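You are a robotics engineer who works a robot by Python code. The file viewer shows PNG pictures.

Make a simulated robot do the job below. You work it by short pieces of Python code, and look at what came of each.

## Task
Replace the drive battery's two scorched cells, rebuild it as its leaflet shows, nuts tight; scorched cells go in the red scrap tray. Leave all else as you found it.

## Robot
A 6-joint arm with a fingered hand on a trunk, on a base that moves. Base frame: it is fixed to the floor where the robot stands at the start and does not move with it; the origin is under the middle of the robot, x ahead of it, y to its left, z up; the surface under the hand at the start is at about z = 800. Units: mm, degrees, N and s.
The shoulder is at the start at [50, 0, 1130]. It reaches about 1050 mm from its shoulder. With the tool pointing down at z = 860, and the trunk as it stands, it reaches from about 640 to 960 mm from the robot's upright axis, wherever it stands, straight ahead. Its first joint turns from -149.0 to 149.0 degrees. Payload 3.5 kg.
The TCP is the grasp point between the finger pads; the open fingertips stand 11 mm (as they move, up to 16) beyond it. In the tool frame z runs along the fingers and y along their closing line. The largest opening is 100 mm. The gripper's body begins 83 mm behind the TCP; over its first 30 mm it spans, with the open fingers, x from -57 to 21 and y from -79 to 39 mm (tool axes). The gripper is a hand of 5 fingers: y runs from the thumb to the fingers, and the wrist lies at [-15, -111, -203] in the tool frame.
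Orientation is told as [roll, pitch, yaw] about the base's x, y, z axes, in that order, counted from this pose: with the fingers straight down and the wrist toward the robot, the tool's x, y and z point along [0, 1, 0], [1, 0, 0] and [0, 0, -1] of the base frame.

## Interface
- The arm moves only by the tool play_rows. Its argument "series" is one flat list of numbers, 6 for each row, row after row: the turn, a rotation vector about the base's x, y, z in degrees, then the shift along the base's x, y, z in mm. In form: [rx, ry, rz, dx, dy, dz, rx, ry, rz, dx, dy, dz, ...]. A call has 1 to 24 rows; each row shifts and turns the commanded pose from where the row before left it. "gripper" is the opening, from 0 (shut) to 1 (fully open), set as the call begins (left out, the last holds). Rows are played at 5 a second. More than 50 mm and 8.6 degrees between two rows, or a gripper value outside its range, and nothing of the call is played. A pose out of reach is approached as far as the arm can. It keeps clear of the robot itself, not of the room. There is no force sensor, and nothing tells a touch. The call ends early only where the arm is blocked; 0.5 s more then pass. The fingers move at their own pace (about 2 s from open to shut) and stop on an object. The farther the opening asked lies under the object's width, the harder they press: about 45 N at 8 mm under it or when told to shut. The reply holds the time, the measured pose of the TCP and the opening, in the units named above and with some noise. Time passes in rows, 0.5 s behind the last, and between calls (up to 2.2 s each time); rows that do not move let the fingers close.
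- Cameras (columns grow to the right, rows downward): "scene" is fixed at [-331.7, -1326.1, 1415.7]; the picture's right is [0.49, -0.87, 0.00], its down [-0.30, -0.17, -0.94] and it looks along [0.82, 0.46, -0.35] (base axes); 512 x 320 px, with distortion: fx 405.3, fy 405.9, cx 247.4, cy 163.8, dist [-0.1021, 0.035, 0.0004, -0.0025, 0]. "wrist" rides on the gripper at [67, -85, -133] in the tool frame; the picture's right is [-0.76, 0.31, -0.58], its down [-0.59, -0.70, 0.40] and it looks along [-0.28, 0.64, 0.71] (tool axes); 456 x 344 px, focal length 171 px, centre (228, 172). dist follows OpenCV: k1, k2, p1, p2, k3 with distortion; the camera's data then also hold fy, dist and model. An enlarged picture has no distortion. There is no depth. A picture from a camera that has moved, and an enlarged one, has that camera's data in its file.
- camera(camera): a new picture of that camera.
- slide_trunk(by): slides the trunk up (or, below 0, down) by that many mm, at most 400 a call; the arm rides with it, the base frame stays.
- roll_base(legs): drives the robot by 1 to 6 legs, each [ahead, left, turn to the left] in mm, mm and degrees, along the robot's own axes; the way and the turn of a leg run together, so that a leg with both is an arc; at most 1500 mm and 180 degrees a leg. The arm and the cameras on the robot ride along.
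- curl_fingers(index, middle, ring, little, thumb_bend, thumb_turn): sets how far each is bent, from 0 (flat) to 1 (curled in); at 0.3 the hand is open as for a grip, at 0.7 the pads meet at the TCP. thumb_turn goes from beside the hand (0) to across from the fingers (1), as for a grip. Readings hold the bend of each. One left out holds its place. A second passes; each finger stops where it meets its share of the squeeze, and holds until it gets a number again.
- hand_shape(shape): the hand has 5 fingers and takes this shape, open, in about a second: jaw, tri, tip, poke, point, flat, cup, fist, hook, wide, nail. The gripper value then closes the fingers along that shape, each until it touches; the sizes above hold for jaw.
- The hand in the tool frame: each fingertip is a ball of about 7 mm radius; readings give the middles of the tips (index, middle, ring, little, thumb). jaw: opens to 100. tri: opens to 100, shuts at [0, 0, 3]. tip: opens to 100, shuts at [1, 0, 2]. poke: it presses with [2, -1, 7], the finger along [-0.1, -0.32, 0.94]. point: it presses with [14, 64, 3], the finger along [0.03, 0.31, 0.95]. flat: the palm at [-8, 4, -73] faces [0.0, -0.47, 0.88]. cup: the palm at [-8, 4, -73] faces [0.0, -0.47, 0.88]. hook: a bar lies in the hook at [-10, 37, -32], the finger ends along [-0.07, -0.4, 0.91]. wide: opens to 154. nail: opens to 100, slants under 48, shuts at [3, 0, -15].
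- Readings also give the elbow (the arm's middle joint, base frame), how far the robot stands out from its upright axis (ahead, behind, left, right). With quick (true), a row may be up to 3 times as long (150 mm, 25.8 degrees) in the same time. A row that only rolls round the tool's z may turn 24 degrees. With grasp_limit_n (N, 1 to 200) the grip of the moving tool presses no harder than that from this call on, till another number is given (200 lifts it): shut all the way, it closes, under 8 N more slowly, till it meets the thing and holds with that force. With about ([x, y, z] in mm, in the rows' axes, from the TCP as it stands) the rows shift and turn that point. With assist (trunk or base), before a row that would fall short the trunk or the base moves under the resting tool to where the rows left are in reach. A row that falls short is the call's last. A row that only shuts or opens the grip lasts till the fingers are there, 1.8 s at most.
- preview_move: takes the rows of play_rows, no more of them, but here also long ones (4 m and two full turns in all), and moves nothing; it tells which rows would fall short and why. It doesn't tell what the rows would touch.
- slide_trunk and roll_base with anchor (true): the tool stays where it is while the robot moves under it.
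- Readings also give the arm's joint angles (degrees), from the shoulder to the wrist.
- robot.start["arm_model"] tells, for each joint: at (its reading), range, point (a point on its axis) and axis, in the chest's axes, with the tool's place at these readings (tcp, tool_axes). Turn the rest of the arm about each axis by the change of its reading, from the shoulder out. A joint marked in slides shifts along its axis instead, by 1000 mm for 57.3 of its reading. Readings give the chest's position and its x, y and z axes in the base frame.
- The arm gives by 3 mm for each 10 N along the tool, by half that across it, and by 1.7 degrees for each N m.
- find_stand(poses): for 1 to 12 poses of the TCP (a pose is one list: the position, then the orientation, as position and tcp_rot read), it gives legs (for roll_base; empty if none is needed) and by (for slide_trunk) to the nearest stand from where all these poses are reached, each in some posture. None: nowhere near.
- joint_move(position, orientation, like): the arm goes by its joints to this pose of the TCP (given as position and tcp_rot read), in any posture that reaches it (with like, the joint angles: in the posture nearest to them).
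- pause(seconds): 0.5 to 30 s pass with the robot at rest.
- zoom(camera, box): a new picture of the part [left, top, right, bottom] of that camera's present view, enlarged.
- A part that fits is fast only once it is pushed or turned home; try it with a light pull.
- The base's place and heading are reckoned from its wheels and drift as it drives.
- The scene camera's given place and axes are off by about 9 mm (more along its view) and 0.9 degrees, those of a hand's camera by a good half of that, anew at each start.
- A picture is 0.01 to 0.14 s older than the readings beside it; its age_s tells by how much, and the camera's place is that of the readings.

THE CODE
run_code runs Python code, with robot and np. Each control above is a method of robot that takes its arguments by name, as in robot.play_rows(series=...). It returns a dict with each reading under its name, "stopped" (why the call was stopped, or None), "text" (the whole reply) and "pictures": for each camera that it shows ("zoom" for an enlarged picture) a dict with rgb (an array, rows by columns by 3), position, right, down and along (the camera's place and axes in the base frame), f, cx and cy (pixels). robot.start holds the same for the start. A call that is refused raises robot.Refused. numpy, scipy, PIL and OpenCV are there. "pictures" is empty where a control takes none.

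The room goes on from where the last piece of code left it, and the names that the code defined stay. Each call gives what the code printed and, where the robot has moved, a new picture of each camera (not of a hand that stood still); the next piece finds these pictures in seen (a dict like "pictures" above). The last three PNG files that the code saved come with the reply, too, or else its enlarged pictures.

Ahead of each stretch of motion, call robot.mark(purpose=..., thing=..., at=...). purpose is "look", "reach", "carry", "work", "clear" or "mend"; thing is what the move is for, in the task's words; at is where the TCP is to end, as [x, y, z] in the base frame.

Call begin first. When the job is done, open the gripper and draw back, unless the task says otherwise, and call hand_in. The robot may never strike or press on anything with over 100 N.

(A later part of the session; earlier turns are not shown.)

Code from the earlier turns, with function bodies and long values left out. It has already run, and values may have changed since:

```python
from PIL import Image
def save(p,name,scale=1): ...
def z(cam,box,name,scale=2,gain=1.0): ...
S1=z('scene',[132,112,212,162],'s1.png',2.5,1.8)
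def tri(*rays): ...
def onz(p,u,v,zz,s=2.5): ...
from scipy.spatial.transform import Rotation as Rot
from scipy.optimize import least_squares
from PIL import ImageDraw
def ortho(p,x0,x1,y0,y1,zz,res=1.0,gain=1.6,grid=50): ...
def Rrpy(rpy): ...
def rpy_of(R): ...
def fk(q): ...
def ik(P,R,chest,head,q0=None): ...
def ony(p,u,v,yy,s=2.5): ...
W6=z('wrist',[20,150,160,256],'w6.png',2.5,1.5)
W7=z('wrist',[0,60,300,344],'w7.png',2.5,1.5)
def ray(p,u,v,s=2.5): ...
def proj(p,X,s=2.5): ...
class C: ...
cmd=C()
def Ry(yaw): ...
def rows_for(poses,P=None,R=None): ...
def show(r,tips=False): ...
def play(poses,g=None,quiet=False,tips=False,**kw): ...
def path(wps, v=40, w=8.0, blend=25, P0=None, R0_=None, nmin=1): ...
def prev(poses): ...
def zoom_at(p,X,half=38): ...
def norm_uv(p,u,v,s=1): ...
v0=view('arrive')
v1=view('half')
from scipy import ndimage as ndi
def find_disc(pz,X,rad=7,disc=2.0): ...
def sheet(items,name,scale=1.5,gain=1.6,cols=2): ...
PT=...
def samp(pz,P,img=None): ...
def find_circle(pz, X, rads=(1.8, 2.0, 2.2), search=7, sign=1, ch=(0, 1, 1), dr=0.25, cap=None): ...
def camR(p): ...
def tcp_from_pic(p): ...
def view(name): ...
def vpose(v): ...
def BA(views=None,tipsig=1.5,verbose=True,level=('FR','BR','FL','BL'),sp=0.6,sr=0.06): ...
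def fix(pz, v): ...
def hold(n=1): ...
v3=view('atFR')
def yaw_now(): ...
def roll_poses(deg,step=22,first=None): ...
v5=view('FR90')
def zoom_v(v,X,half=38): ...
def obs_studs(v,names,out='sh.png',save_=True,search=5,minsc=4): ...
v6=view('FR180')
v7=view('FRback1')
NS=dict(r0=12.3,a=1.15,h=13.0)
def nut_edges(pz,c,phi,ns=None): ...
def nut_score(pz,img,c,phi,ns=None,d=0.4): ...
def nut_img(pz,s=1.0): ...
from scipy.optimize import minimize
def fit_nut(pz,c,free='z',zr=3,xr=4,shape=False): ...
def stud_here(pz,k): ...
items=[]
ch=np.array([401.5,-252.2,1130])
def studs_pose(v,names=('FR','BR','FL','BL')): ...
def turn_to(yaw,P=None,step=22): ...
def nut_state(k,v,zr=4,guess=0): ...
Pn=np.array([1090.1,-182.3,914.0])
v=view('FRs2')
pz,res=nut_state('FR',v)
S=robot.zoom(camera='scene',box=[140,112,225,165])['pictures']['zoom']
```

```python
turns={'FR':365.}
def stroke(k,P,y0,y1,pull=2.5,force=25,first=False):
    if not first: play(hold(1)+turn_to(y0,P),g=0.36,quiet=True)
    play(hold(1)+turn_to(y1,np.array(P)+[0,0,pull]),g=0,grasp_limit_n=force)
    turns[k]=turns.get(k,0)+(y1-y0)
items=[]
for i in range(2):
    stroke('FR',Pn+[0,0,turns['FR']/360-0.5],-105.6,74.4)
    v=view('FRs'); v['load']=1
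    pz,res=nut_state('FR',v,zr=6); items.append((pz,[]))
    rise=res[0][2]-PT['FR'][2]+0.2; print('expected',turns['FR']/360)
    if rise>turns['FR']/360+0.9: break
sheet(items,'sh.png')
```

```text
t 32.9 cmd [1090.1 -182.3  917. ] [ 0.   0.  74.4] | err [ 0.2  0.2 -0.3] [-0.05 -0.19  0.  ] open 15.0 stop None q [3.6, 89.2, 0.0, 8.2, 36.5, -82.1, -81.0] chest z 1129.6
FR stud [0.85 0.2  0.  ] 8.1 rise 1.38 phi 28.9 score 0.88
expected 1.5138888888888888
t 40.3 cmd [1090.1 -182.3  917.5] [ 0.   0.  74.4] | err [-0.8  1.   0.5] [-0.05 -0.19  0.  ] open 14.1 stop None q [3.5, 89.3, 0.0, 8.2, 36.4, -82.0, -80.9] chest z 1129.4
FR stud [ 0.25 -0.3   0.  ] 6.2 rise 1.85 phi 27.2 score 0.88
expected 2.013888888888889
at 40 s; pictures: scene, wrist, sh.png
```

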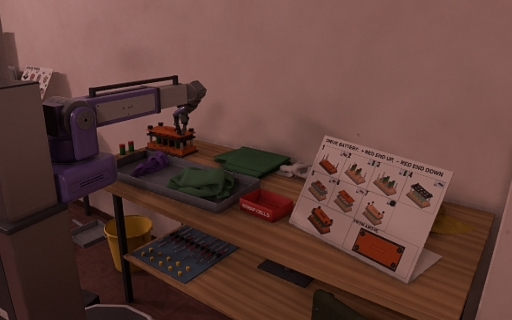

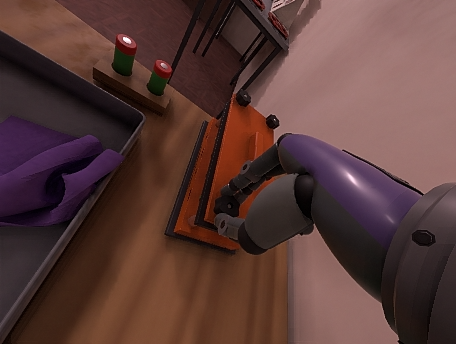

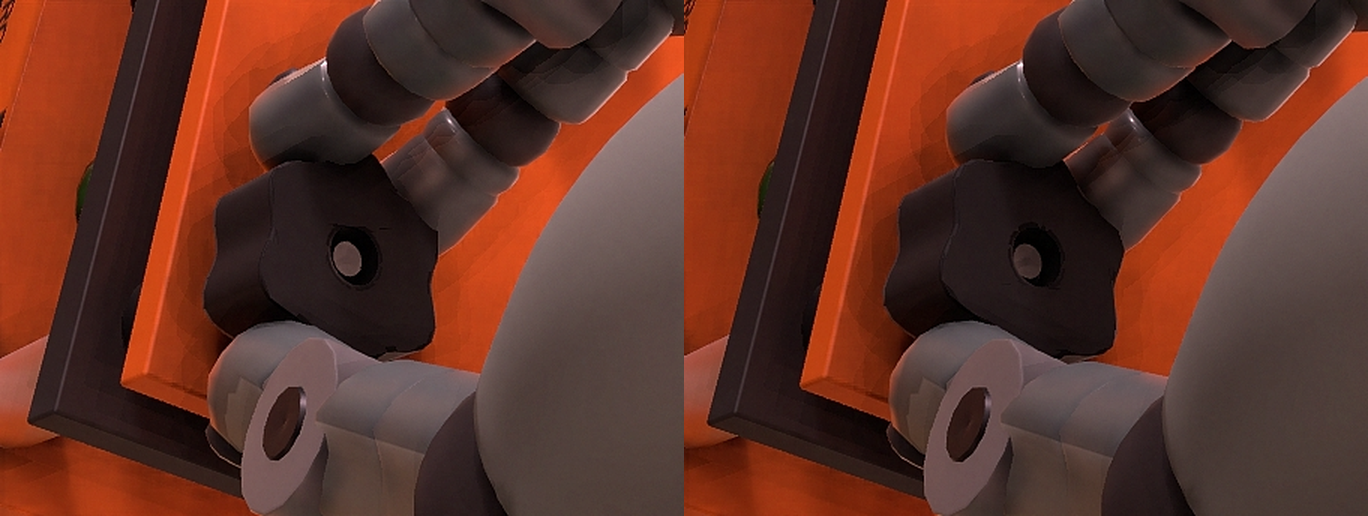

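```python
def sc_nut(k,half=42.5):
    X=PT[k]; u,v_=proj(robot.start['pictures']['scene'],X,1)
    return robot.zoom(camera='scene',box=[u-half,v_-half*0.625,u+half,v_+half*0.625])['pictures']['zoom']
def crop(p,X,w=150,h=110,off=(0,0)):
    u,v_=proj(p,X,1); u=int(u+off[0]); v_=int(v_+off[1]); q=dict(p); a=np.asarray(p['rgb']); x0=max(0,u-w//2); y0=max(0,v_-h//2)
    q['rgb']=a[y0:y0+h,x0:x0+w]; q['cx']=p['cx']-x0; q['cy']=p['cy']-y0; return q
items=[]
for i in range(2):
    stroke('FR',Pn+[0,0,turns['FR']/360-0.5],-107,73)
    v=view('FRs'); v['load']=1
    pz,res=nut_state('FR',v,zr=7); items.append((pz,[]))
    rise=res[0][2]-PT['FR'][2]+0.2; print('expected',turns['FR']/360)
    if rise>turns['FR']/360+0.9: break
sheet(items,'sh.png')
```

```text
t 47.3 cmd [1090.1 -182.3  918. ] [ 0.  0. 73.] | err [-1.5  0.3  3.9] [ 0.01 -0.32 -0.2 ] open 13.7 stop None q [3.6, 89.4, 0.0, 8.0, 36.4, -81.2, -79.7] chest z 1129.4
FR stud [ 1.05 -0.1   0.  ] 5.5 rise 2.1 phi 28.7 score 0.83
expected 2.513888888888889
t 54.8 cmd [1090.1 -182.3  918.5] [ 0.  0. 73.] | err [0.2 1.3 0.5] [-0.08 -0.6  -0.  ] open 12.4 stop None q [3.5, 89.3, 0.0, 8.0, 36.3, -81.0, -80.0] chest z 1129.4
FR stud [1.1 0.6 0. ] 3.8 rise 4.09 phi 29.7 score 0.86
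expected 3.013888888888889
at 55 s; pictures: scene, wrist, sh.png
```

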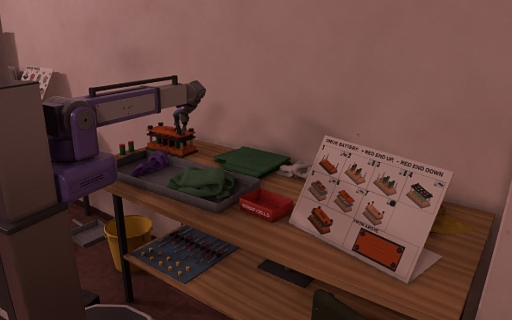

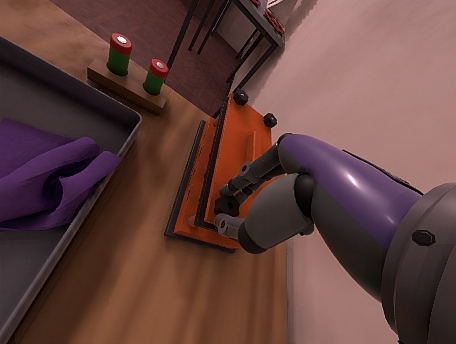

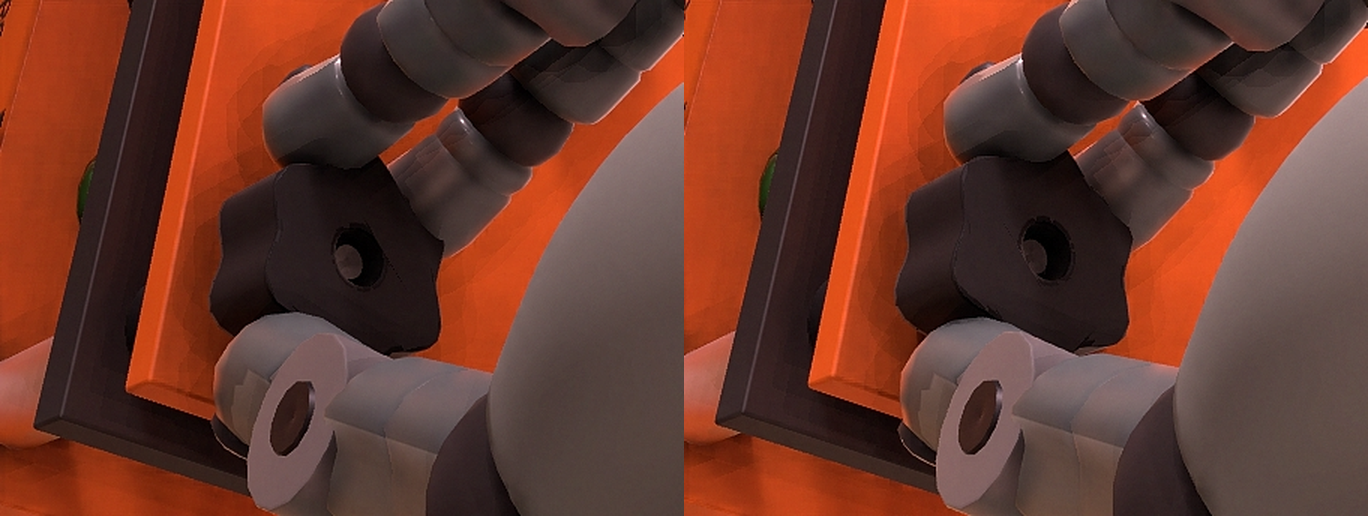

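```python
def Rz(a): return Rot.from_euler('z',a,degrees=True).as_matrix()
def box_sil(lo,hi,cam,step=2.0,trim=2.0,which='sil'):
    # edge samples (points, tangents) of an axis-aligned box seen from cam (object frame)
    lo=np.array(lo,float); hi=np.array(hi,float); P=[];T=[]
    for ax in range(3):
        a,b=[i for i in range(3) if i!=ax]
        if hi[ax]-lo[ax]<2*trim+1: continue
        for sa in (0,1):
            for sb in (0,1):
                fa=cam[a]>hi[a] if sa else cam[a]<lo[a]; fb=cam[b]>hi[b] if sb else cam[b]<lo[b]
                if (fa!=fb) or (which=='all' and fa and fb):
                    for s in np.arange(lo[ax]+trim,hi[ax]-trim+1e-6,step):
                        p=np.zeros(3); p[ax]=s; p[a]=(hi if sa else lo)[a]; p[b]=(hi if sb else lo)[b]; t=np.zeros(3); t[ax]=1; P.append(p); T.append(t)
    return np.array(P),np.array(T)
def edge_img(p,s=0.8):
    if '_e' not in p: p['_e']=ndi.gaussian_filter(np.sqrt(np.asarray(p['rgb']).astype(float)+4),(s,s,0))
    return p['_e']
def edge_search(p,P,T,rng,minmag=0.35):
    img=edge_img(p); uv=proj(p,P,1); t=proj(p,P+T*0.5,1)-uv; t/=np.linalg.norm(t,axis=1)[:,None]+1e-9; n=np.stack([-t[:,1],t[:,0]],1)
    H,W=img.shape[:2]; depth=(P-p['position'])@p['along']
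    ok=(uv[:,0]>3)&(uv[:,0]<W-4)&(uv[:,1]>3)&(uv[:,1]<H-4)&(depth>20)
    ss=np.arange(-rng,rng+.01,0.5); prof=0
    for o in (-1.5,0,1.5):
        Q=uv[:,None]+n[:,None]*ss[None,:,None]+t[:,None]*o
        prof=prof+np.stack([ndi.map_coordinates(img[...,c],[Q[...,1],Q[...,0]],order=1,mode='nearest') for c in range(3)],-1)/3
    g=np.linalg.norm(prof[:,2:]-prof[:,:-2],axis=-1); s2=ss[1:-1]
    k=np.argmax(g*np.exp(-0.5*(s2/rng)**2),1); k=np.clip(k,1,len(s2)-2); i=np.arange(len(k))
    a,b,c=g[i,k-1],g[i,k],g[i,k+1]; d=np.clip(0.5*(a-c)/(a-2*b+c-1e-9),-1,1)
    off=s2[k]+d*0.5; ok&=b>minmag
    return uv+n*off[:,None],n,ok
def edge_fit(pics,model,x0,sig,rngs=(2.5,1.2,0.6),minmag=0.35,verbose=True):
    # model(x,p,xref)-> points,tangents in base frame; rngs in mm
    x=np.array(x0,float); x0=x.copy(); sig=np.array(sig,float)
    for rg in rngs:
        xr=x.copy(); data=[]
        for p in pics:
            P,T=model(x,p,xr); dep=(P-p['position'])@p['along']; uv=proj(p,P,1); H,W=p['rgb'].shape[:2]
            ins=(uv[:,0]>0)&(uv[:,0]<W)&(uv[:,1]>0)&(uv[:,1]<H)&(dep>20)
            if not ins.any(): continue
            mpp=np.median(dep[ins])/p['f']
            q,n,ok=edge_search(p,P,T,max(2.5,rg/mpp),minmag); data.append((p,q,n,ok,mpp))
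        def f(x):
            res=[((proj(p,model(x,p,xr)[0],1)-q)*n).sum(1)[ok]*mpp/0.25 for p,q,n,ok,mpp in data]
            res=np.concatenate(res); sc=max(1.0,rg)
            return np.r_[np.sign(res)*np.sqrt(np.log1p((res/sc)**2))*sc,(x-x0)/sig]
        s=least_squares(f,x); x=s.x
    res=s.fun[:-len(x)]; sd=np.sqrt(np.diag(np.linalg.pinv(s.jac.T@s.jac)))
    if verbose: print('n',len(res),'inl',int((np.abs(res)<0.9).sum()),'x',x,'sd',sd)
    return x,sd
def overlay(pics,model,x,name,scale=1.5,cols=2,gain=1.6):
    ims=[]
    for p in pics:
        im=Image.fromarray(np.clip(np.asarray(p['rgb'])*gain,0,255).astype('uint8')); im=im.resize((int(im.width*scale),int(im.height*scale)),Image.LANCZOS); d=ImageDraw.Draw(im)
        P=model(x,p,x)[0]; P=P[(P-p['position'])@p['along']>20]
        for u,v_ in proj(p,P,scale): d.ellipse([u-1,v_-1,u+1,v_+1],fill=(0,255,255))
        ims.append(im)
    w=max(i.width for i in ims); h=max(i.height for i in ims); cols=min(cols,len(ims)); rows=-(-len(ims)//cols)
    S=Image.new('RGB',(w*cols,h*rows))
    for i,im in enumerate(ims): S.paste(im,((i%cols)*w,(i//cols)*h))
    S.save(name)
bat=C(); bat.yaw=-3.55; bat.c=np.mean([PT[k] for k in('FR','BR','FL','BL')],0); print(bat.c)
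def B(x,y,zz): return np.r_[(bat.c+Rz(bat.yaw)@[x,y,0])[:2],zz]
def lidm(x,p,xr):
    cam=Rz(-bat.yaw)@(p['position']-np.r_[bat.c[:2],0])
    P,T=box_sil([-50,-115,896],[50,115,901],cam)
    return (P+[x[0],x[1],0])@Rz(bat.yaw).T+np.r_[bat.c[:2],0],T@Rz(bat.yaw).T
for vv in (v3,v7,v6):
    p=fix(vv['z']['FR'],vv); c=stud_here(p,'FR'); x,_=edge_fit([p],lidm,[0,0],[3,3]); print(vv['name'],c-PT['FR'])
x,_=edge_fit([pz],lidm,[0,0],[3,3]); overlay([p,pz],lidm,x,'sh.png')
```

```text
[1131.45  -83.51  917.8 ]
n 28 inl 24 x [-0.03 -0.87] sd [0.12 0.07]
atFR [0.   0.05 0.  ]
n 27 inl 26 x [-0.09 -0.91] sd [0.15 0.07]
FRback1 [-0.3   0.05  0.  ]
n 40 inl 39 x [-0.36 -1.08] sd [0.05 0.07]
FR180 [-0.05  0.    0.  ]
n 35 inl 33 x [ 0.67 -0.48] sd [0.06 0.09]
at 55 s; pictures: sh.png
```

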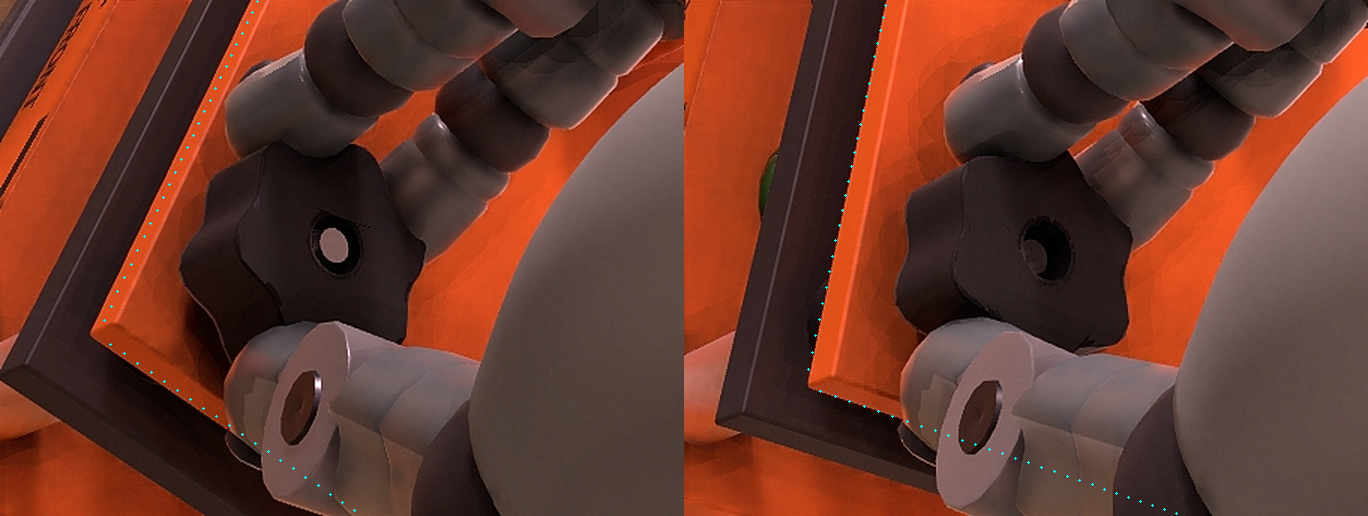

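```python
LID0={'FR':np.array([-0.2,-0.95])}
def nut_state(k,v,guess=0,zr=5):
    pz=zoom_v(v,PT[k]); x,_=edge_fit([pz],lidm,LID0.get(k,[0,0]),[3,3],verbose=False)
    off=Rz(bat.yaw)@np.r_[x-LID0.get(k,0),0]
    res=fit_nut(pz,PT[k]+off+[0,0,guess],zr=zr); rise=res[0][2]-PT[k][2]+0.2
    print(k,'off',off[:2].round(2),'rise',round(rise,2),'expected',round(turns.get(k,0)/360,2),'phi',round(res[1],1),'score',round(res[2],2))
    return pz,rise,res[1]
nut_state('FR',v,2)
items=[]
for y0 in (-108,-113):
    stroke('FR',Pn+[0,0,turns['FR']/360-0.5],y0,127,pull=3)
    v=view('FRs'); v['load']=1
    pz,rise,phi=nut_state('FR',v,turns['FR']/360-1); items.append((pz,[]))
    if rise>turns['FR']/360+0.9: break
sheet(items,'sh.png')
```

```text
FR off [0.9  0.41] rise 2.95 expected 3.01 phi 29.7 score 0.88
t 62.5 cmd [1090.1 -182.3  919.5] [  0.   0. 127.] | err [0.5 0.  2. ] [ 0.06 -0.08 -0.2 ] open 13.7 stop None q [0.7, 89.5, 0.0, 13.6, 30.7, -110.9, -122.0] chest z 1129.4
FR off [1.02 0.42] rise 3.72 expected 3.67 phi 18.5 score 0.79
t 70.9 cmd [1090.1 -182.3  920.2] [  0.   0. 127.] | err [-1.1  0.1  1.7] [ 0.   0.  -0.1] open 15.2 stop None q [0.7, 89.7, 0.0, 13.6, 30.7, -111.3, -121.8] chest z 1129.4
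FR off [0.7 0.7] rise 4.65 expected 4.33 phi 54.7 score 0.74
at 71 s; pictures: scene, wrist, sh.png
```

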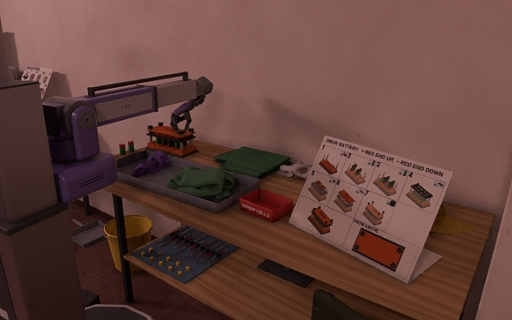

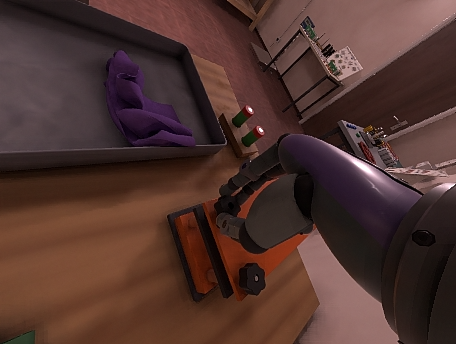

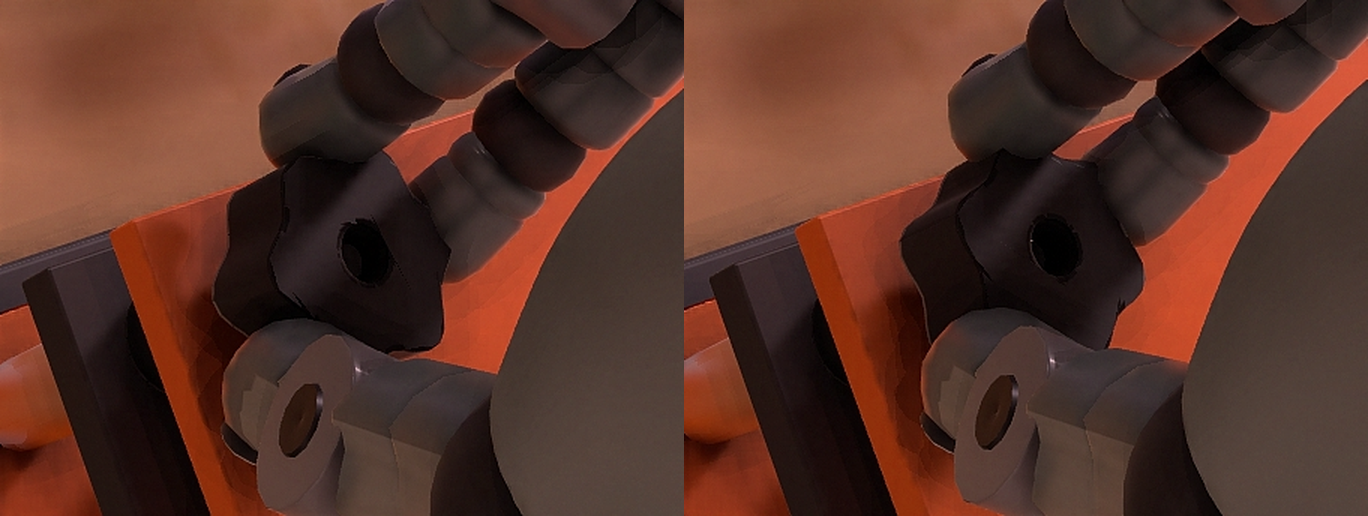

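```python
show(cmd.r,True)
print(vpose(v)[0]-cmd.P)
obs_studs(v,['BR'],save_=False)
S=sc_nut('FR'); sheet([(crop(S,PT['FR'],200,140,(0,0)),[])],'s.png',scale=5,gain=2.2)
```

```text
t 70.9 cmd [1090.1 -182.3  920.2] [  0.   0. 127.] | err [-1.1  0.1  1.7] [ 0.   0.  -0.1] open 15.2 stop None q [0.7, 89.7, 0.0, 13.6, 30.7, -111.3, -121.8] chest z 1129.4
  tips [[9.2, 14.2, 3.9], [-9.3, 14.7, 3.0], [-23.0, -20.1, -55.3], [-31.4, -17.4, -62.1], [-0.7, -15.9, 2.2]] bend [0.65, 0.64, 1.0, 1.0, 0.65, 1.0]
[-1.33  0.6   1.6 ]
BR [1161.18 -185.87  917.87] 2.0 10.8
at 71 s; pictures: s.png
```

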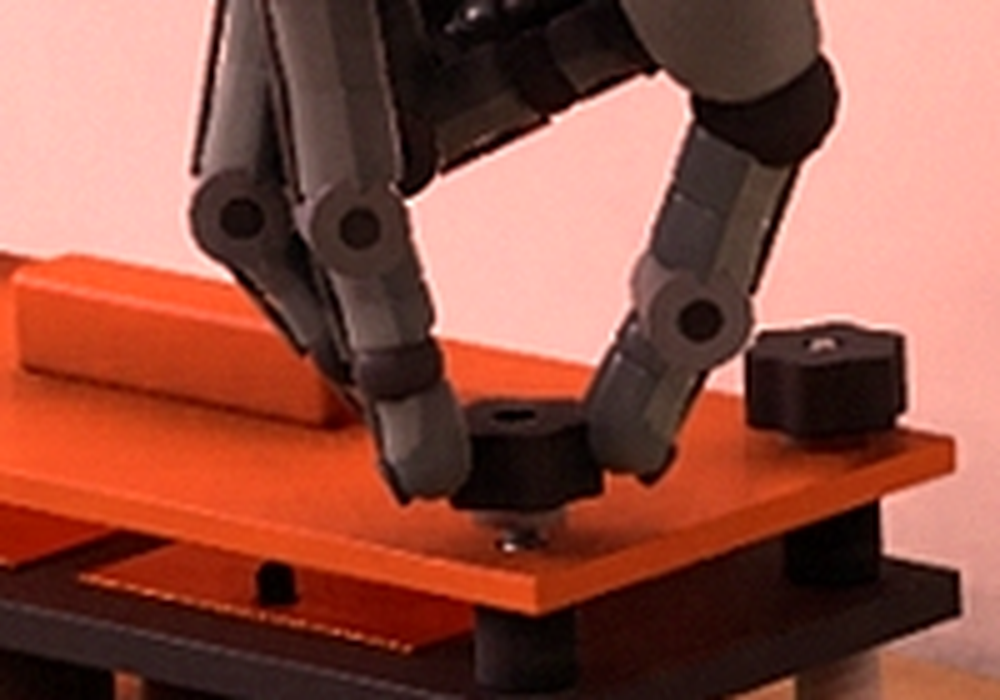

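```python
def stroke(k,xy,top,y0,y1,pull=3,force=25,first=False):
    P=np.r_[xy,top-5.5]
    if not first: play(hold(1)+turn_to(y0,P,step=23.5),g=0.36,quiet=True)
    ps=hold(1)+turn_to(y1,None,step=23.5)
    if pull: ps.append((ps[-1][0]+[0,0,pull],ps[-1][1]))
    play(ps,g=0,grasp_limit_n=force)
    turns[k]=turns.get(k,0)+(y1-y0)
xyFR=np.array([1090.2,-182.3])
items=[]
for i in range(3):
    stroke('FR',xyFR,917.6+rise,-113,127,pull=3.5)
    v=view('FRs'); v['load']=1; r_old=rise
    pz,rise,phi=nut_state('FR',v,rise-0.5); items.append((crop(sc_nut('FR'),PT['FR'],120,100),[]))
    if rise>r_old+1.5: break
sheet(items,'sh.png',scale=3.5,gain=2.2,cols=3)
```

```text
t 78.4 cmd [1090.2 -182.3  920.2] [  0.   0. 127.] | err [ 1.   0.7 -0.8] [-0.14 -0.48 -0.3 ] open 13.9 stop None q [0.6, 89.7, 0.0, 13.6, 30.6, -110.7, -122.0] chest z 1129.6
FR off [0.08 0.54] rise 6.66 expected 5.0 phi 3.5 score 0.49
at 78 s; pictures: scene, wrist, sh.png
```

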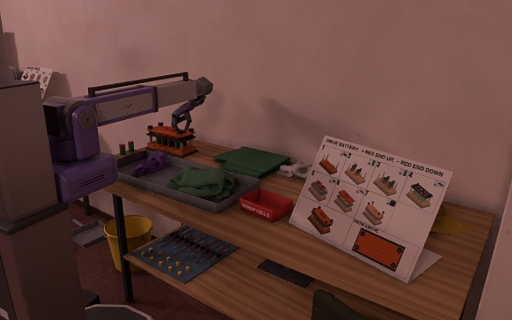

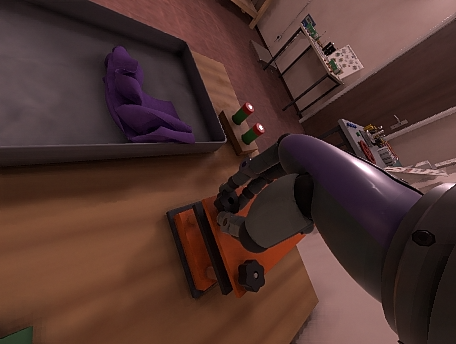

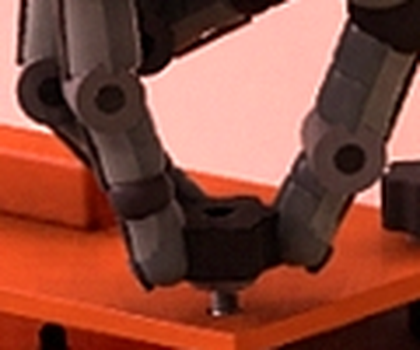

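```python
def hole_px(k,pz,X):
    c,rr,sc=find_circle(pz,X,rads=(3.2,3.4,3.6),search=6,sign=-1,ch=(1,1,1),dr=0.4); return c,rr,sc
pz0=pz; S0=items[-1][0]
print(hole_px('FR',pz,PT['FR']+[0,0,6]))
r=play([(cmd.P+[0,0,3.5],cmd.R)],tips=True)
v=view('FRpull'); v['load']=1
pz,rise,phi=nut_state('FR',v,5,zr=7)
print(hole_px('FR',pz,PT['FR']+[0,0,6]))
sheet([(pz0,[]),(pz,[])],'sh.png')
sheet([(S0,[]),(crop(sc_nut('FR'),PT['FR'],120,100),[])],'s.png',scale=3.5,gain=2.2,cols=3)
```

```text
(array([1087.74, -180.72,  923.77]), np.float64(3.699999999999999), np.float64(6.857203726098779))
t 79.0 cmd [1090.2 -182.3  923.7] [  0.   0. 127.] | err [ 2.4 -0.5  0.6] [-0.14 -0.48 -0.3 ] open 14.0 stop None q [0.7, 90.0, 0.0, 13.6, 30.6, -111.0, -121.8] chest z 1129.7
  tips [[9.6, 15.1, 2.7], [-11.2, 9.0, 2.6], [-22.4, -18.6, -54.9], [-32.6, -16.9, -62.9], [-1.2, -13.8, 1.9]] bend [0.65, 0.7, 1.0, 1.0, 0.65, 1.0]
FR off [-0.16  0.75] rise 11.18 expected 5.0 phi 5.8 score 0.67
(array([1089.04, -176.92,  923.77]), np.float64(3.7999999999999985), np.float64(7.08123269058909))
at 79 s; pictures: scene, wrist, sh.png, s.png
```

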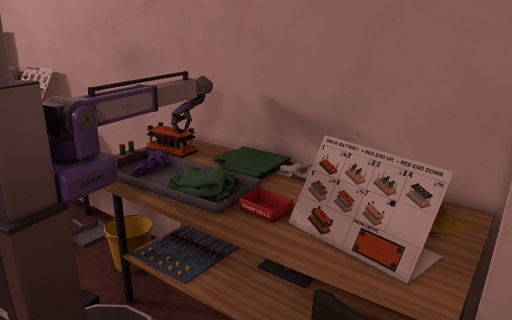

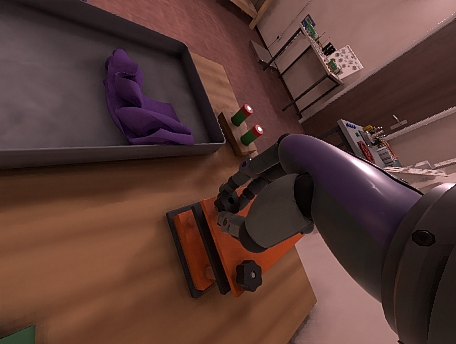

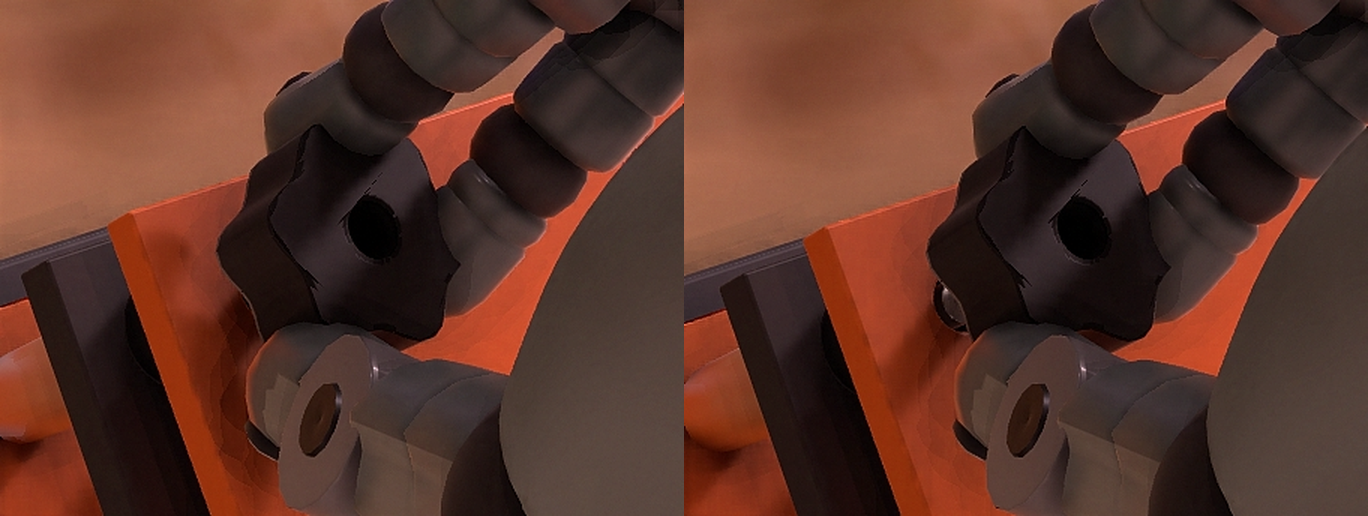

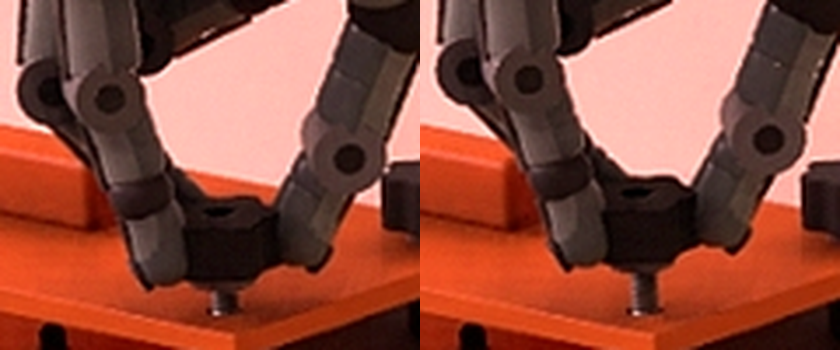

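```python
Wb=zoom_v(v,B(0,-121,812),half=62)
pics=[fix(x['pic'],x) for x in (v0,v5,v6)]+[Wb,fix(W6,v0)]
def basem(x,p,xr):
    cam=Rz(-bat.yaw)@(p['position']-np.r_[bat.c[:2],0])
    P,T=box_sil([-xr[0],-xr[1],xr[2]],[xr[0],xr[1],xr[3]],cam,step=4)
    P=P.copy()
    lo=np.array([-xr[0],-xr[1],xr[2]]); hi=np.array([xr[0],xr[1],xr[3]]); l2=np.array([-x[0],-x[1],x[2]]); h2=np.array([x[0],x[1],x[3]])
    P=(P-lo)/(hi-lo)*(h2-l2)+l2
    return P@Rz(bat.yaw).T+np.r_[bat.c[:2],0],T@Rz(bat.yaw).T
x,_=edge_fit(pics,basem,[56,121,801,809],[3,3,5,5],rngs=(4,2,1.2))
overlay([Wb,pics[-1]],basem,x,'sh.png')
TZ=801
a=ortho(fix(W7,v0),900,1380,-520,-100,TZ,res=0.6,grid=50); b=ortho(fix(v7['pic'],v7),900,1380,-520,-100,TZ,res=0.6,grid=50)
S=Image.new('RGB',(a.width*2,a.height)); S.paste(a,(0,0)); S.paste(b,(a.width,0)); S.save('o1.png')
ortho(fix(v['pic'],v),650,1150,-400,180,TZ,res=0.7,grid=50).save('o2.png')
```

```text
n 411 inl 129 x [ 58.49 123.42 809.19 812.06] sd [0.04 0.07 0.18 0.15]
at 79 s; pictures: sh.png, o1.png, o2.png
```

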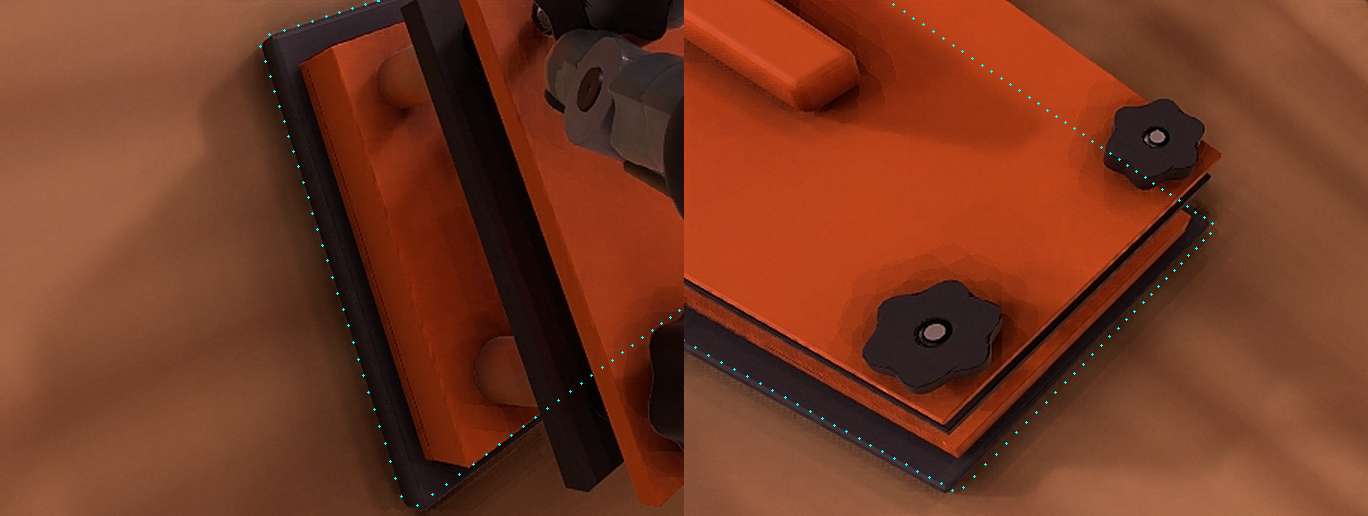

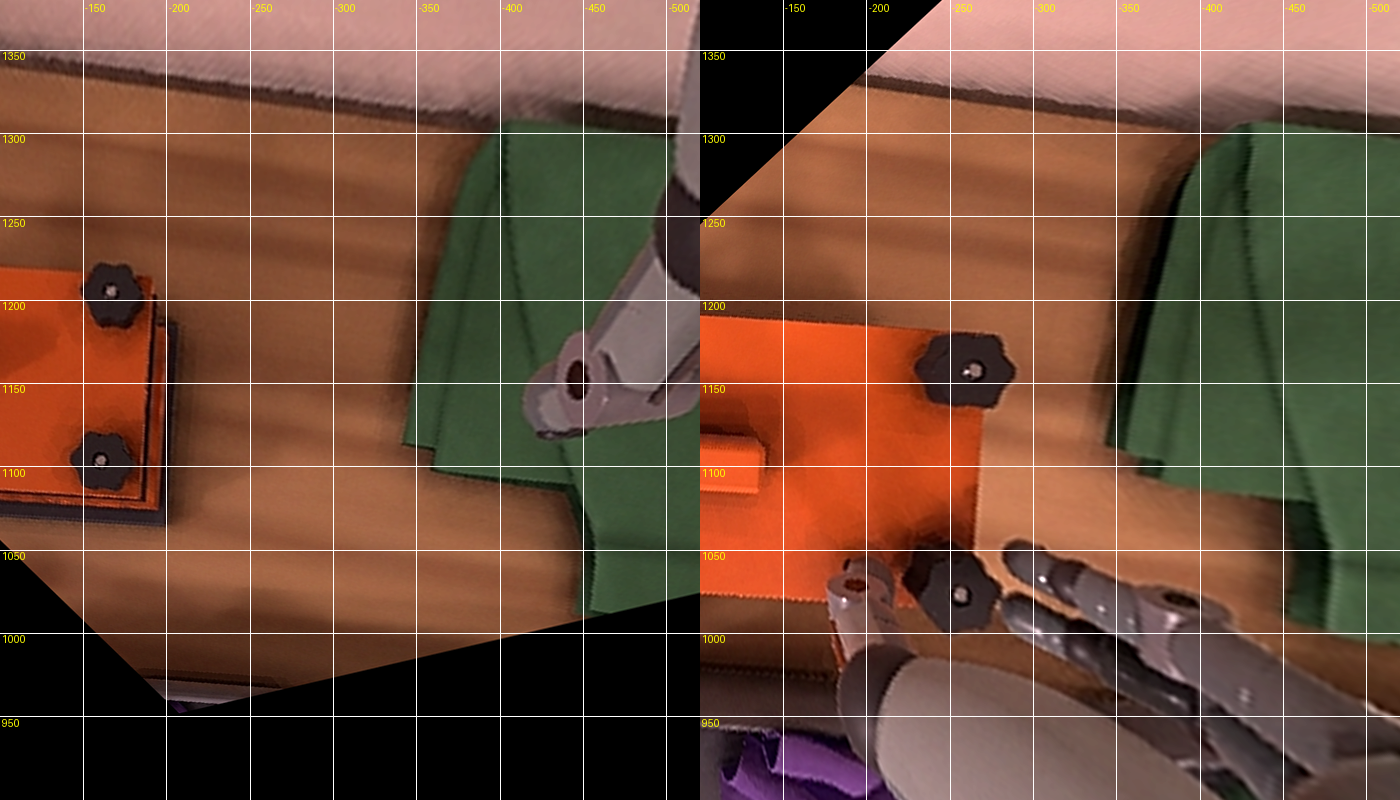

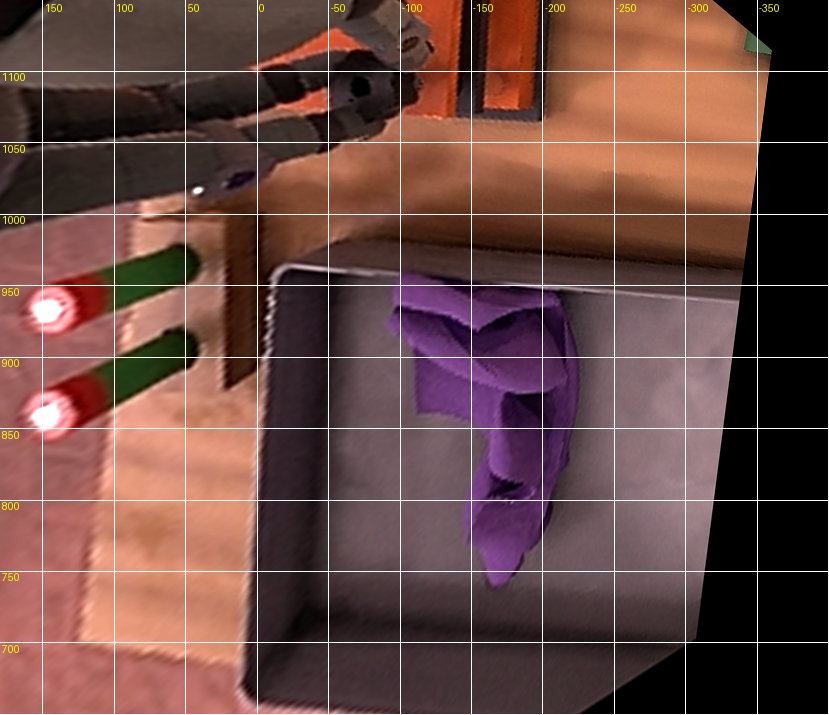

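```python
sobs=[(PT['FL'],(291,224)),(PT['BL'],(460,176)),(PT['FR'],(786,323)),(PT['BR'],(948,270))]
def sfix_with(p,x):
    q=dict(p); R=Rot.from_rotvec(x[3:6],degrees=True).as_matrix(); q['position']=p['position']+x[:3]
    for k in('right','down','along'): q[k]=R@p[k]
    q.pop('_e',None); return q
def f(x):
    q=sfix_with(S1,x); return np.r_[np.concatenate([(proj(q,X,2.5)-uv)/1.5 for X,uv in sobs]),x[:3]/7,x[3:]/0.6]
s=least_squares(f,np.zeros(6)); SX=s.x; print(SX,s.fun[:8])
def sfix(p): return sfix_with(p,SX)
S1f=sfix(S1)
def zat(p,xy,u,v_,s=2.5):
    o,d=ray(p,u,v_,s); t=((np.array(xy[:2])-o[:2])@d[:2])/(d[:2]@d[:2]); X=o+d*t; return X[2],np.linalg.norm(X[:2]-xy[:2])
for name,xy,uv in [('lid top',B(-50,-116,0),(797,393)),('lid bot',B(-50,-116,0),(797,413)),('blk top',B(-50,-116,0),(803,466)),('blk bot',B(-50,-116,0),(803,492)),
   ('org top',B(-50,-116,0),(809,617)),('org bot',B(-50,-116,0),(810,693)),('base top',B(-56,-122,0),(803,709)),('base bot',B(-56,-122,0),(804,736)),
   ('L base bot',B(-56,122,0),(220,594)),('R base bot',B(56,-122,0),(1062,633)),('L org top',B(-50,116,0),(246,495)),('R org top',B(50,-116,0),(1027,541)),('R lid top',B(50,-116,0),(1019,319)),('L lid top',B(-50,116,0),(230,277))]:
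    print(name,np.round(zat(S1f,xy,*uv),1))
for uv in [(521,232),(546,222),(715,254),(683,262)]: print(Rz(-bat.yaw)@(onz(S1f,*uv,917)-np.r_[bat.c[:2],0]))
for uv in [(521,281),(683,314),(718,305)]: print(Rz(-bat.yaw)@(onz(S1f,*uv,901)-np.r_[bat.c[:2],0]))
```

```text
[-0.6  -8.03  2.7  -0.12 -0.6   0.35] [-0.11  0.03 -0.71  0.02  0.31  0.08  0.53 -0.15]
lid top [902.5   0.3]
lid bot [896.5   0. ]
blk top [880.5   1. ]
blk bot [872.6   0.6]
org top [834.4   0.5]
org bot [811.    0.3]
base top [809.    2.9]
base bot [800.7   3. ]
L base bot [800.    1.2]
R base bot [801.8   0.8]
L org top [831.7   0.6]
R org top [831.9   0.3]
R lid top [901.9   0.2]
L lid top [901.7   1.1]
[ -1.11  38.28 917.  ]
[ 12.09  40.51 917.  ]
[ 12.9  -28.33 917.  ]
[  0.46 -26.81 917.  ]
[ -0.32  40.43 901.  ]
[ -0.59 -26.6  901.  ]
[ 13.05 -28.29 901.  ]
at 79 s; pictures: none, as the robot has not moved
```

```python
TZ=801.0
NP={'FR':np.array([1105.,-308]),'BR':np.array([1240.,-314]),'FL':np.array([1110.,-246]),'BL':np.array([1244.,-257])}
robot.mark(purpose='carry',thing='front right nut',at=[1105,-308,813])
P0=cmd.P.copy()
ps=[(P0+[0,0,4],cmd.R),(P0+[0,0,10],cmd.R),(P0+[0,0,20],cmd.R)]
ps+=path([([1100,-260,940],Ry(85)),([1105,-308,880],Ry(45)),([1105,-308,830],Ry(20))],P0=ps[-1][0],R0_=cmd.R,w=8.3)
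play(ps,grasp_limit_n=14,g=0,tips=True)
v=view('FRcarry')
pz=zoom_v(v,cmd.P)
X=vpose(v)[0]+[0,0,4.3]
c,rr,sc=hole_px('FR',pz,X); print(c-vpose(v)[0],rr,sc)
res=fit_nut(pz,c,free='xy',xr=1); print(res[0]-vpose(v)[0],res[1:3])
S=sfix(robot.zoom(camera='scene',box=[160,135,245,188])['pictures']['zoom'])
sheet([(pz,[tuple(proj(pz,c,1))]),(S,[tuple(proj(S,c,1)),tuple(proj(S,[c[0],c[1],TZ],1))])],'sh.png',gain=2)
```

```text
t 82.7 cmd [1105. -308.  830.] [ 0.  0. 20.] | err [0.3 0.1 1.9] [ 0.28  0.1  -0.3 ] open 15.2 stop None q [10.9, 80.5, 0.0, 5.3, 23.8, -50.3, -41.0] chest z 1129.3
  tips [[8.7, 14.6, 3.7], [-9.7, 10.6, 2.8], [-22.4, -18.6, -54.9], [-32.6, -16.9, -62.9], [-1.1, -15.9, 1.7]] bend [0.64, 0.67, 1.0, 1.0, 0.64, 1.0]
[1.4 2.8 4.3] 3.0 4.3315941378547995
[1.06 2.63 4.3 ] (np.float64(14.671393855833866), np.float64(0.812510280920629))
at 83 s; pictures: scene, wrist, sh.png
```

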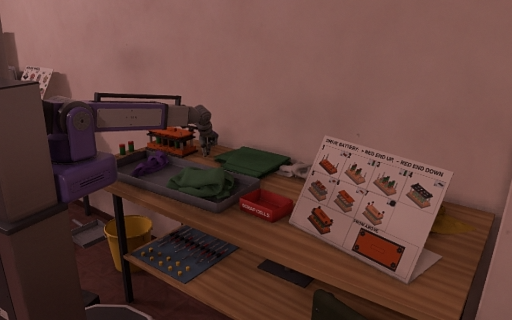

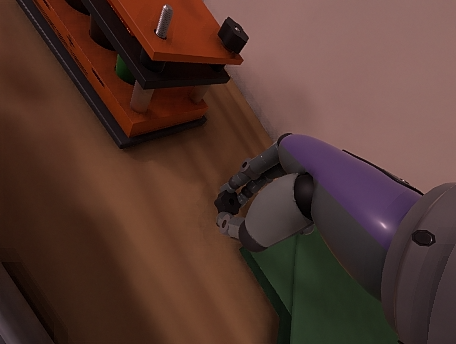

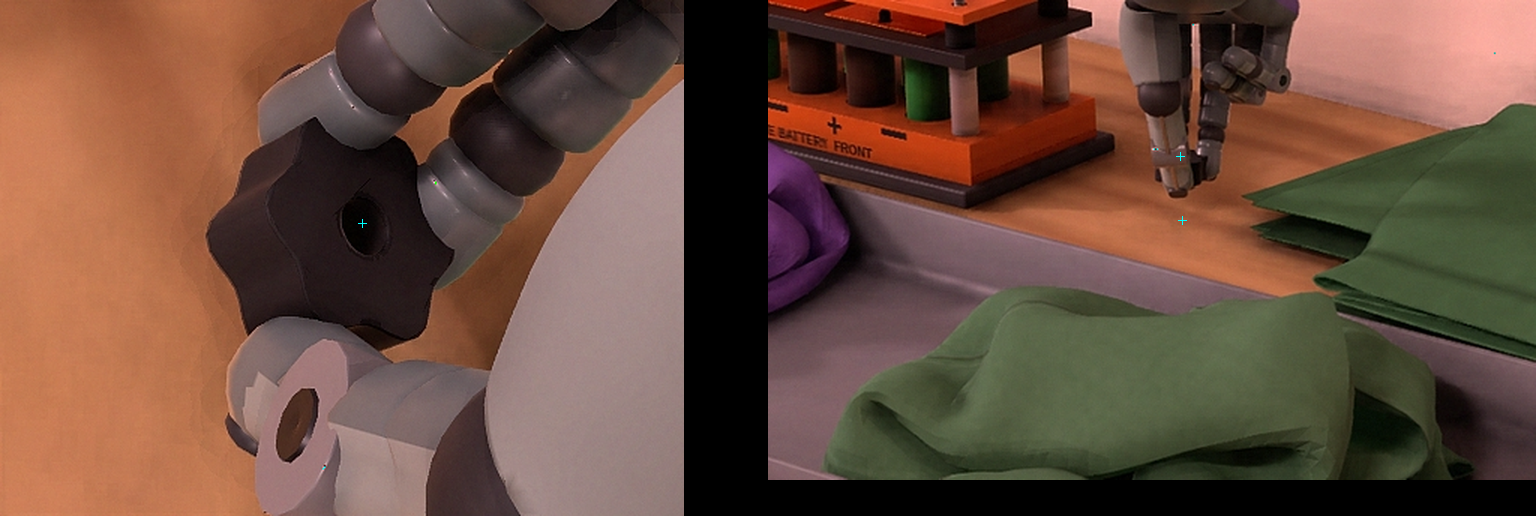

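```python
play([(np.array([1105,-308,zz]),cmd.R) for zz in (821,815,812.5,811.3)],quiet=True)
robot.mark(purpose='clear',thing='front right nut',at=[1105,-308,850])
play(hold(1)+[(cmd.P+[0,0,8],cmd.R),(cmd.P+[0,0,28],cmd.R)],g=0.38,tips=True)
v=view('n1'); X=np.array([1106,-306,817.])
pz=zoom_v(v,X); res=fit_nut(pz,X,free='xy',xr=5); print(res[:3]); print(hole_px('FR',pz,res[0]))
sheet([(pz,[tuple(x) for x in proj(pz,nut_edges(pz,res[0],res[1])[0][::3],1)])],'sh.png',gain=2)
```

```text
t 86.1 cmd [1105.  -308.   839.3] [ 0.  0. 20.] | err [ 0.3 -1.3  2.6] [ 0.15  0.16 -0.  ] open 37.0 stop None q [11.0, 81.5, 0.0, 5.2, 23.5, -51.2, -40.7] chest z 1129.3
  tips [[8.7, 25.4, 3.1], [-8.6, 26.3, 3.5], [-22.7, -16.5, -40.8], [-32.9, -16.2, -49.1], [-0.4, -27.7, 3.9]] bend [0.54, 0.55, 0.94, 0.96, 0.55, 1.0]
(array([1104.8 , -304.36,  817.  ]), np.float64(13.403452724820525), np.float64(1.1076230126269))
(array([1104.85, -304.11,  817.  ]), np.float64(3.299999999999999), np.float64(5.258391992569332))
at 86 s; pictures: scene, wrist, sh.png
```

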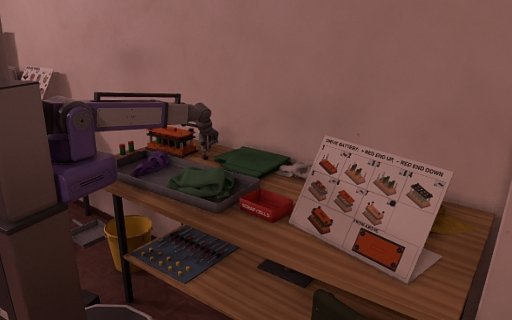

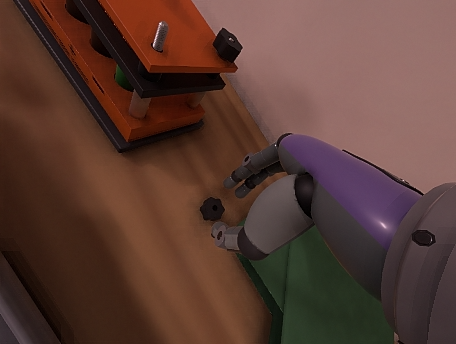

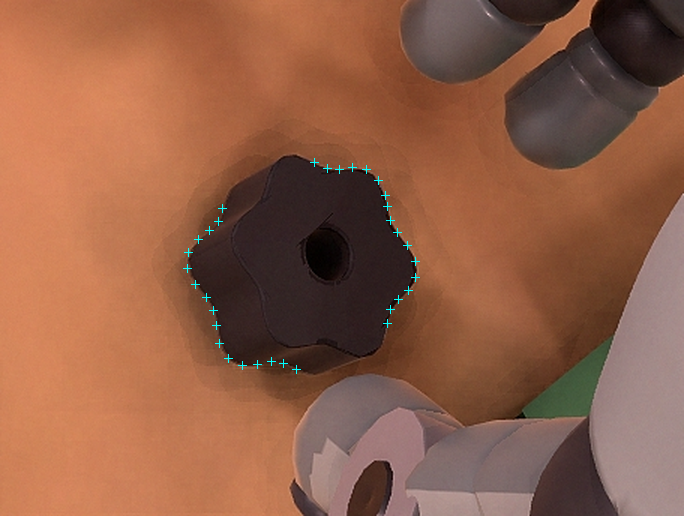

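```python
NUT={'FR':(res[0].copy(),res[1])}
pzs=zoom_v(v,PT['FR']-[0,0,8]); 
TRK=np.array([-1.0,0.4,1.3])
xy=(PT['BR']-TRK)[:2]
robot.mark(purpose='reach',thing='back right nut',at=[xy[0],xy[1],912])
ps=path([([1115,-290,930],Ry(-25)),([xy[0],xy[1]-5,945],Ry(-95)),([xy[0],xy[1],928],Ry(-109))],w=8.3,blend=20)
ps+=[(np.r_[xy,918],Ry(-109)),(np.r_[xy,912.5],Ry(-109))]
play(ps,g=0.38)
v=view('atBR'); obs_studs(v,['BR'],save_=False,search=3)
x,_=edge_fit([v['z']['BR']],lidm,[0,0],[3,3]); 
c=stud_here(v['z']['BR'],'BR'); LID0['BR']=x-(Rz(-bat.yaw)@(c-PT['BR']))[:2]; print(LID0, 'stud in tool',vpose(v)[1].T@(c-vpose(v)[0]))
sheet([(pzs,[]),(v['z']['BR'],[])],'sh.png',gain=2)
```

```text
t 90.4 cmd [1162.3 -186.8  912.5] [   0.    0. -109.] | err [0.1 1.5 2.3] [-0.13 -0.06  0.  ] open 37.0 stop None q [-13.6, 89.1, 0.0, 15.7, -32.3, -108.1, 117.5] chest z 1130.5
BR [1161.68 -185.17  917.87] 2.0 9.1
n 34 inl 32 x [0.51 0.36] sd [0.06 0.08]
{'FR': array([-0.2 , -0.95]), 'BR': array([ 0.18, -0.86])} stud in tool [-0.49 -0.76 -3.93]
at 90 s; pictures: scene, wrist, sh.png
```

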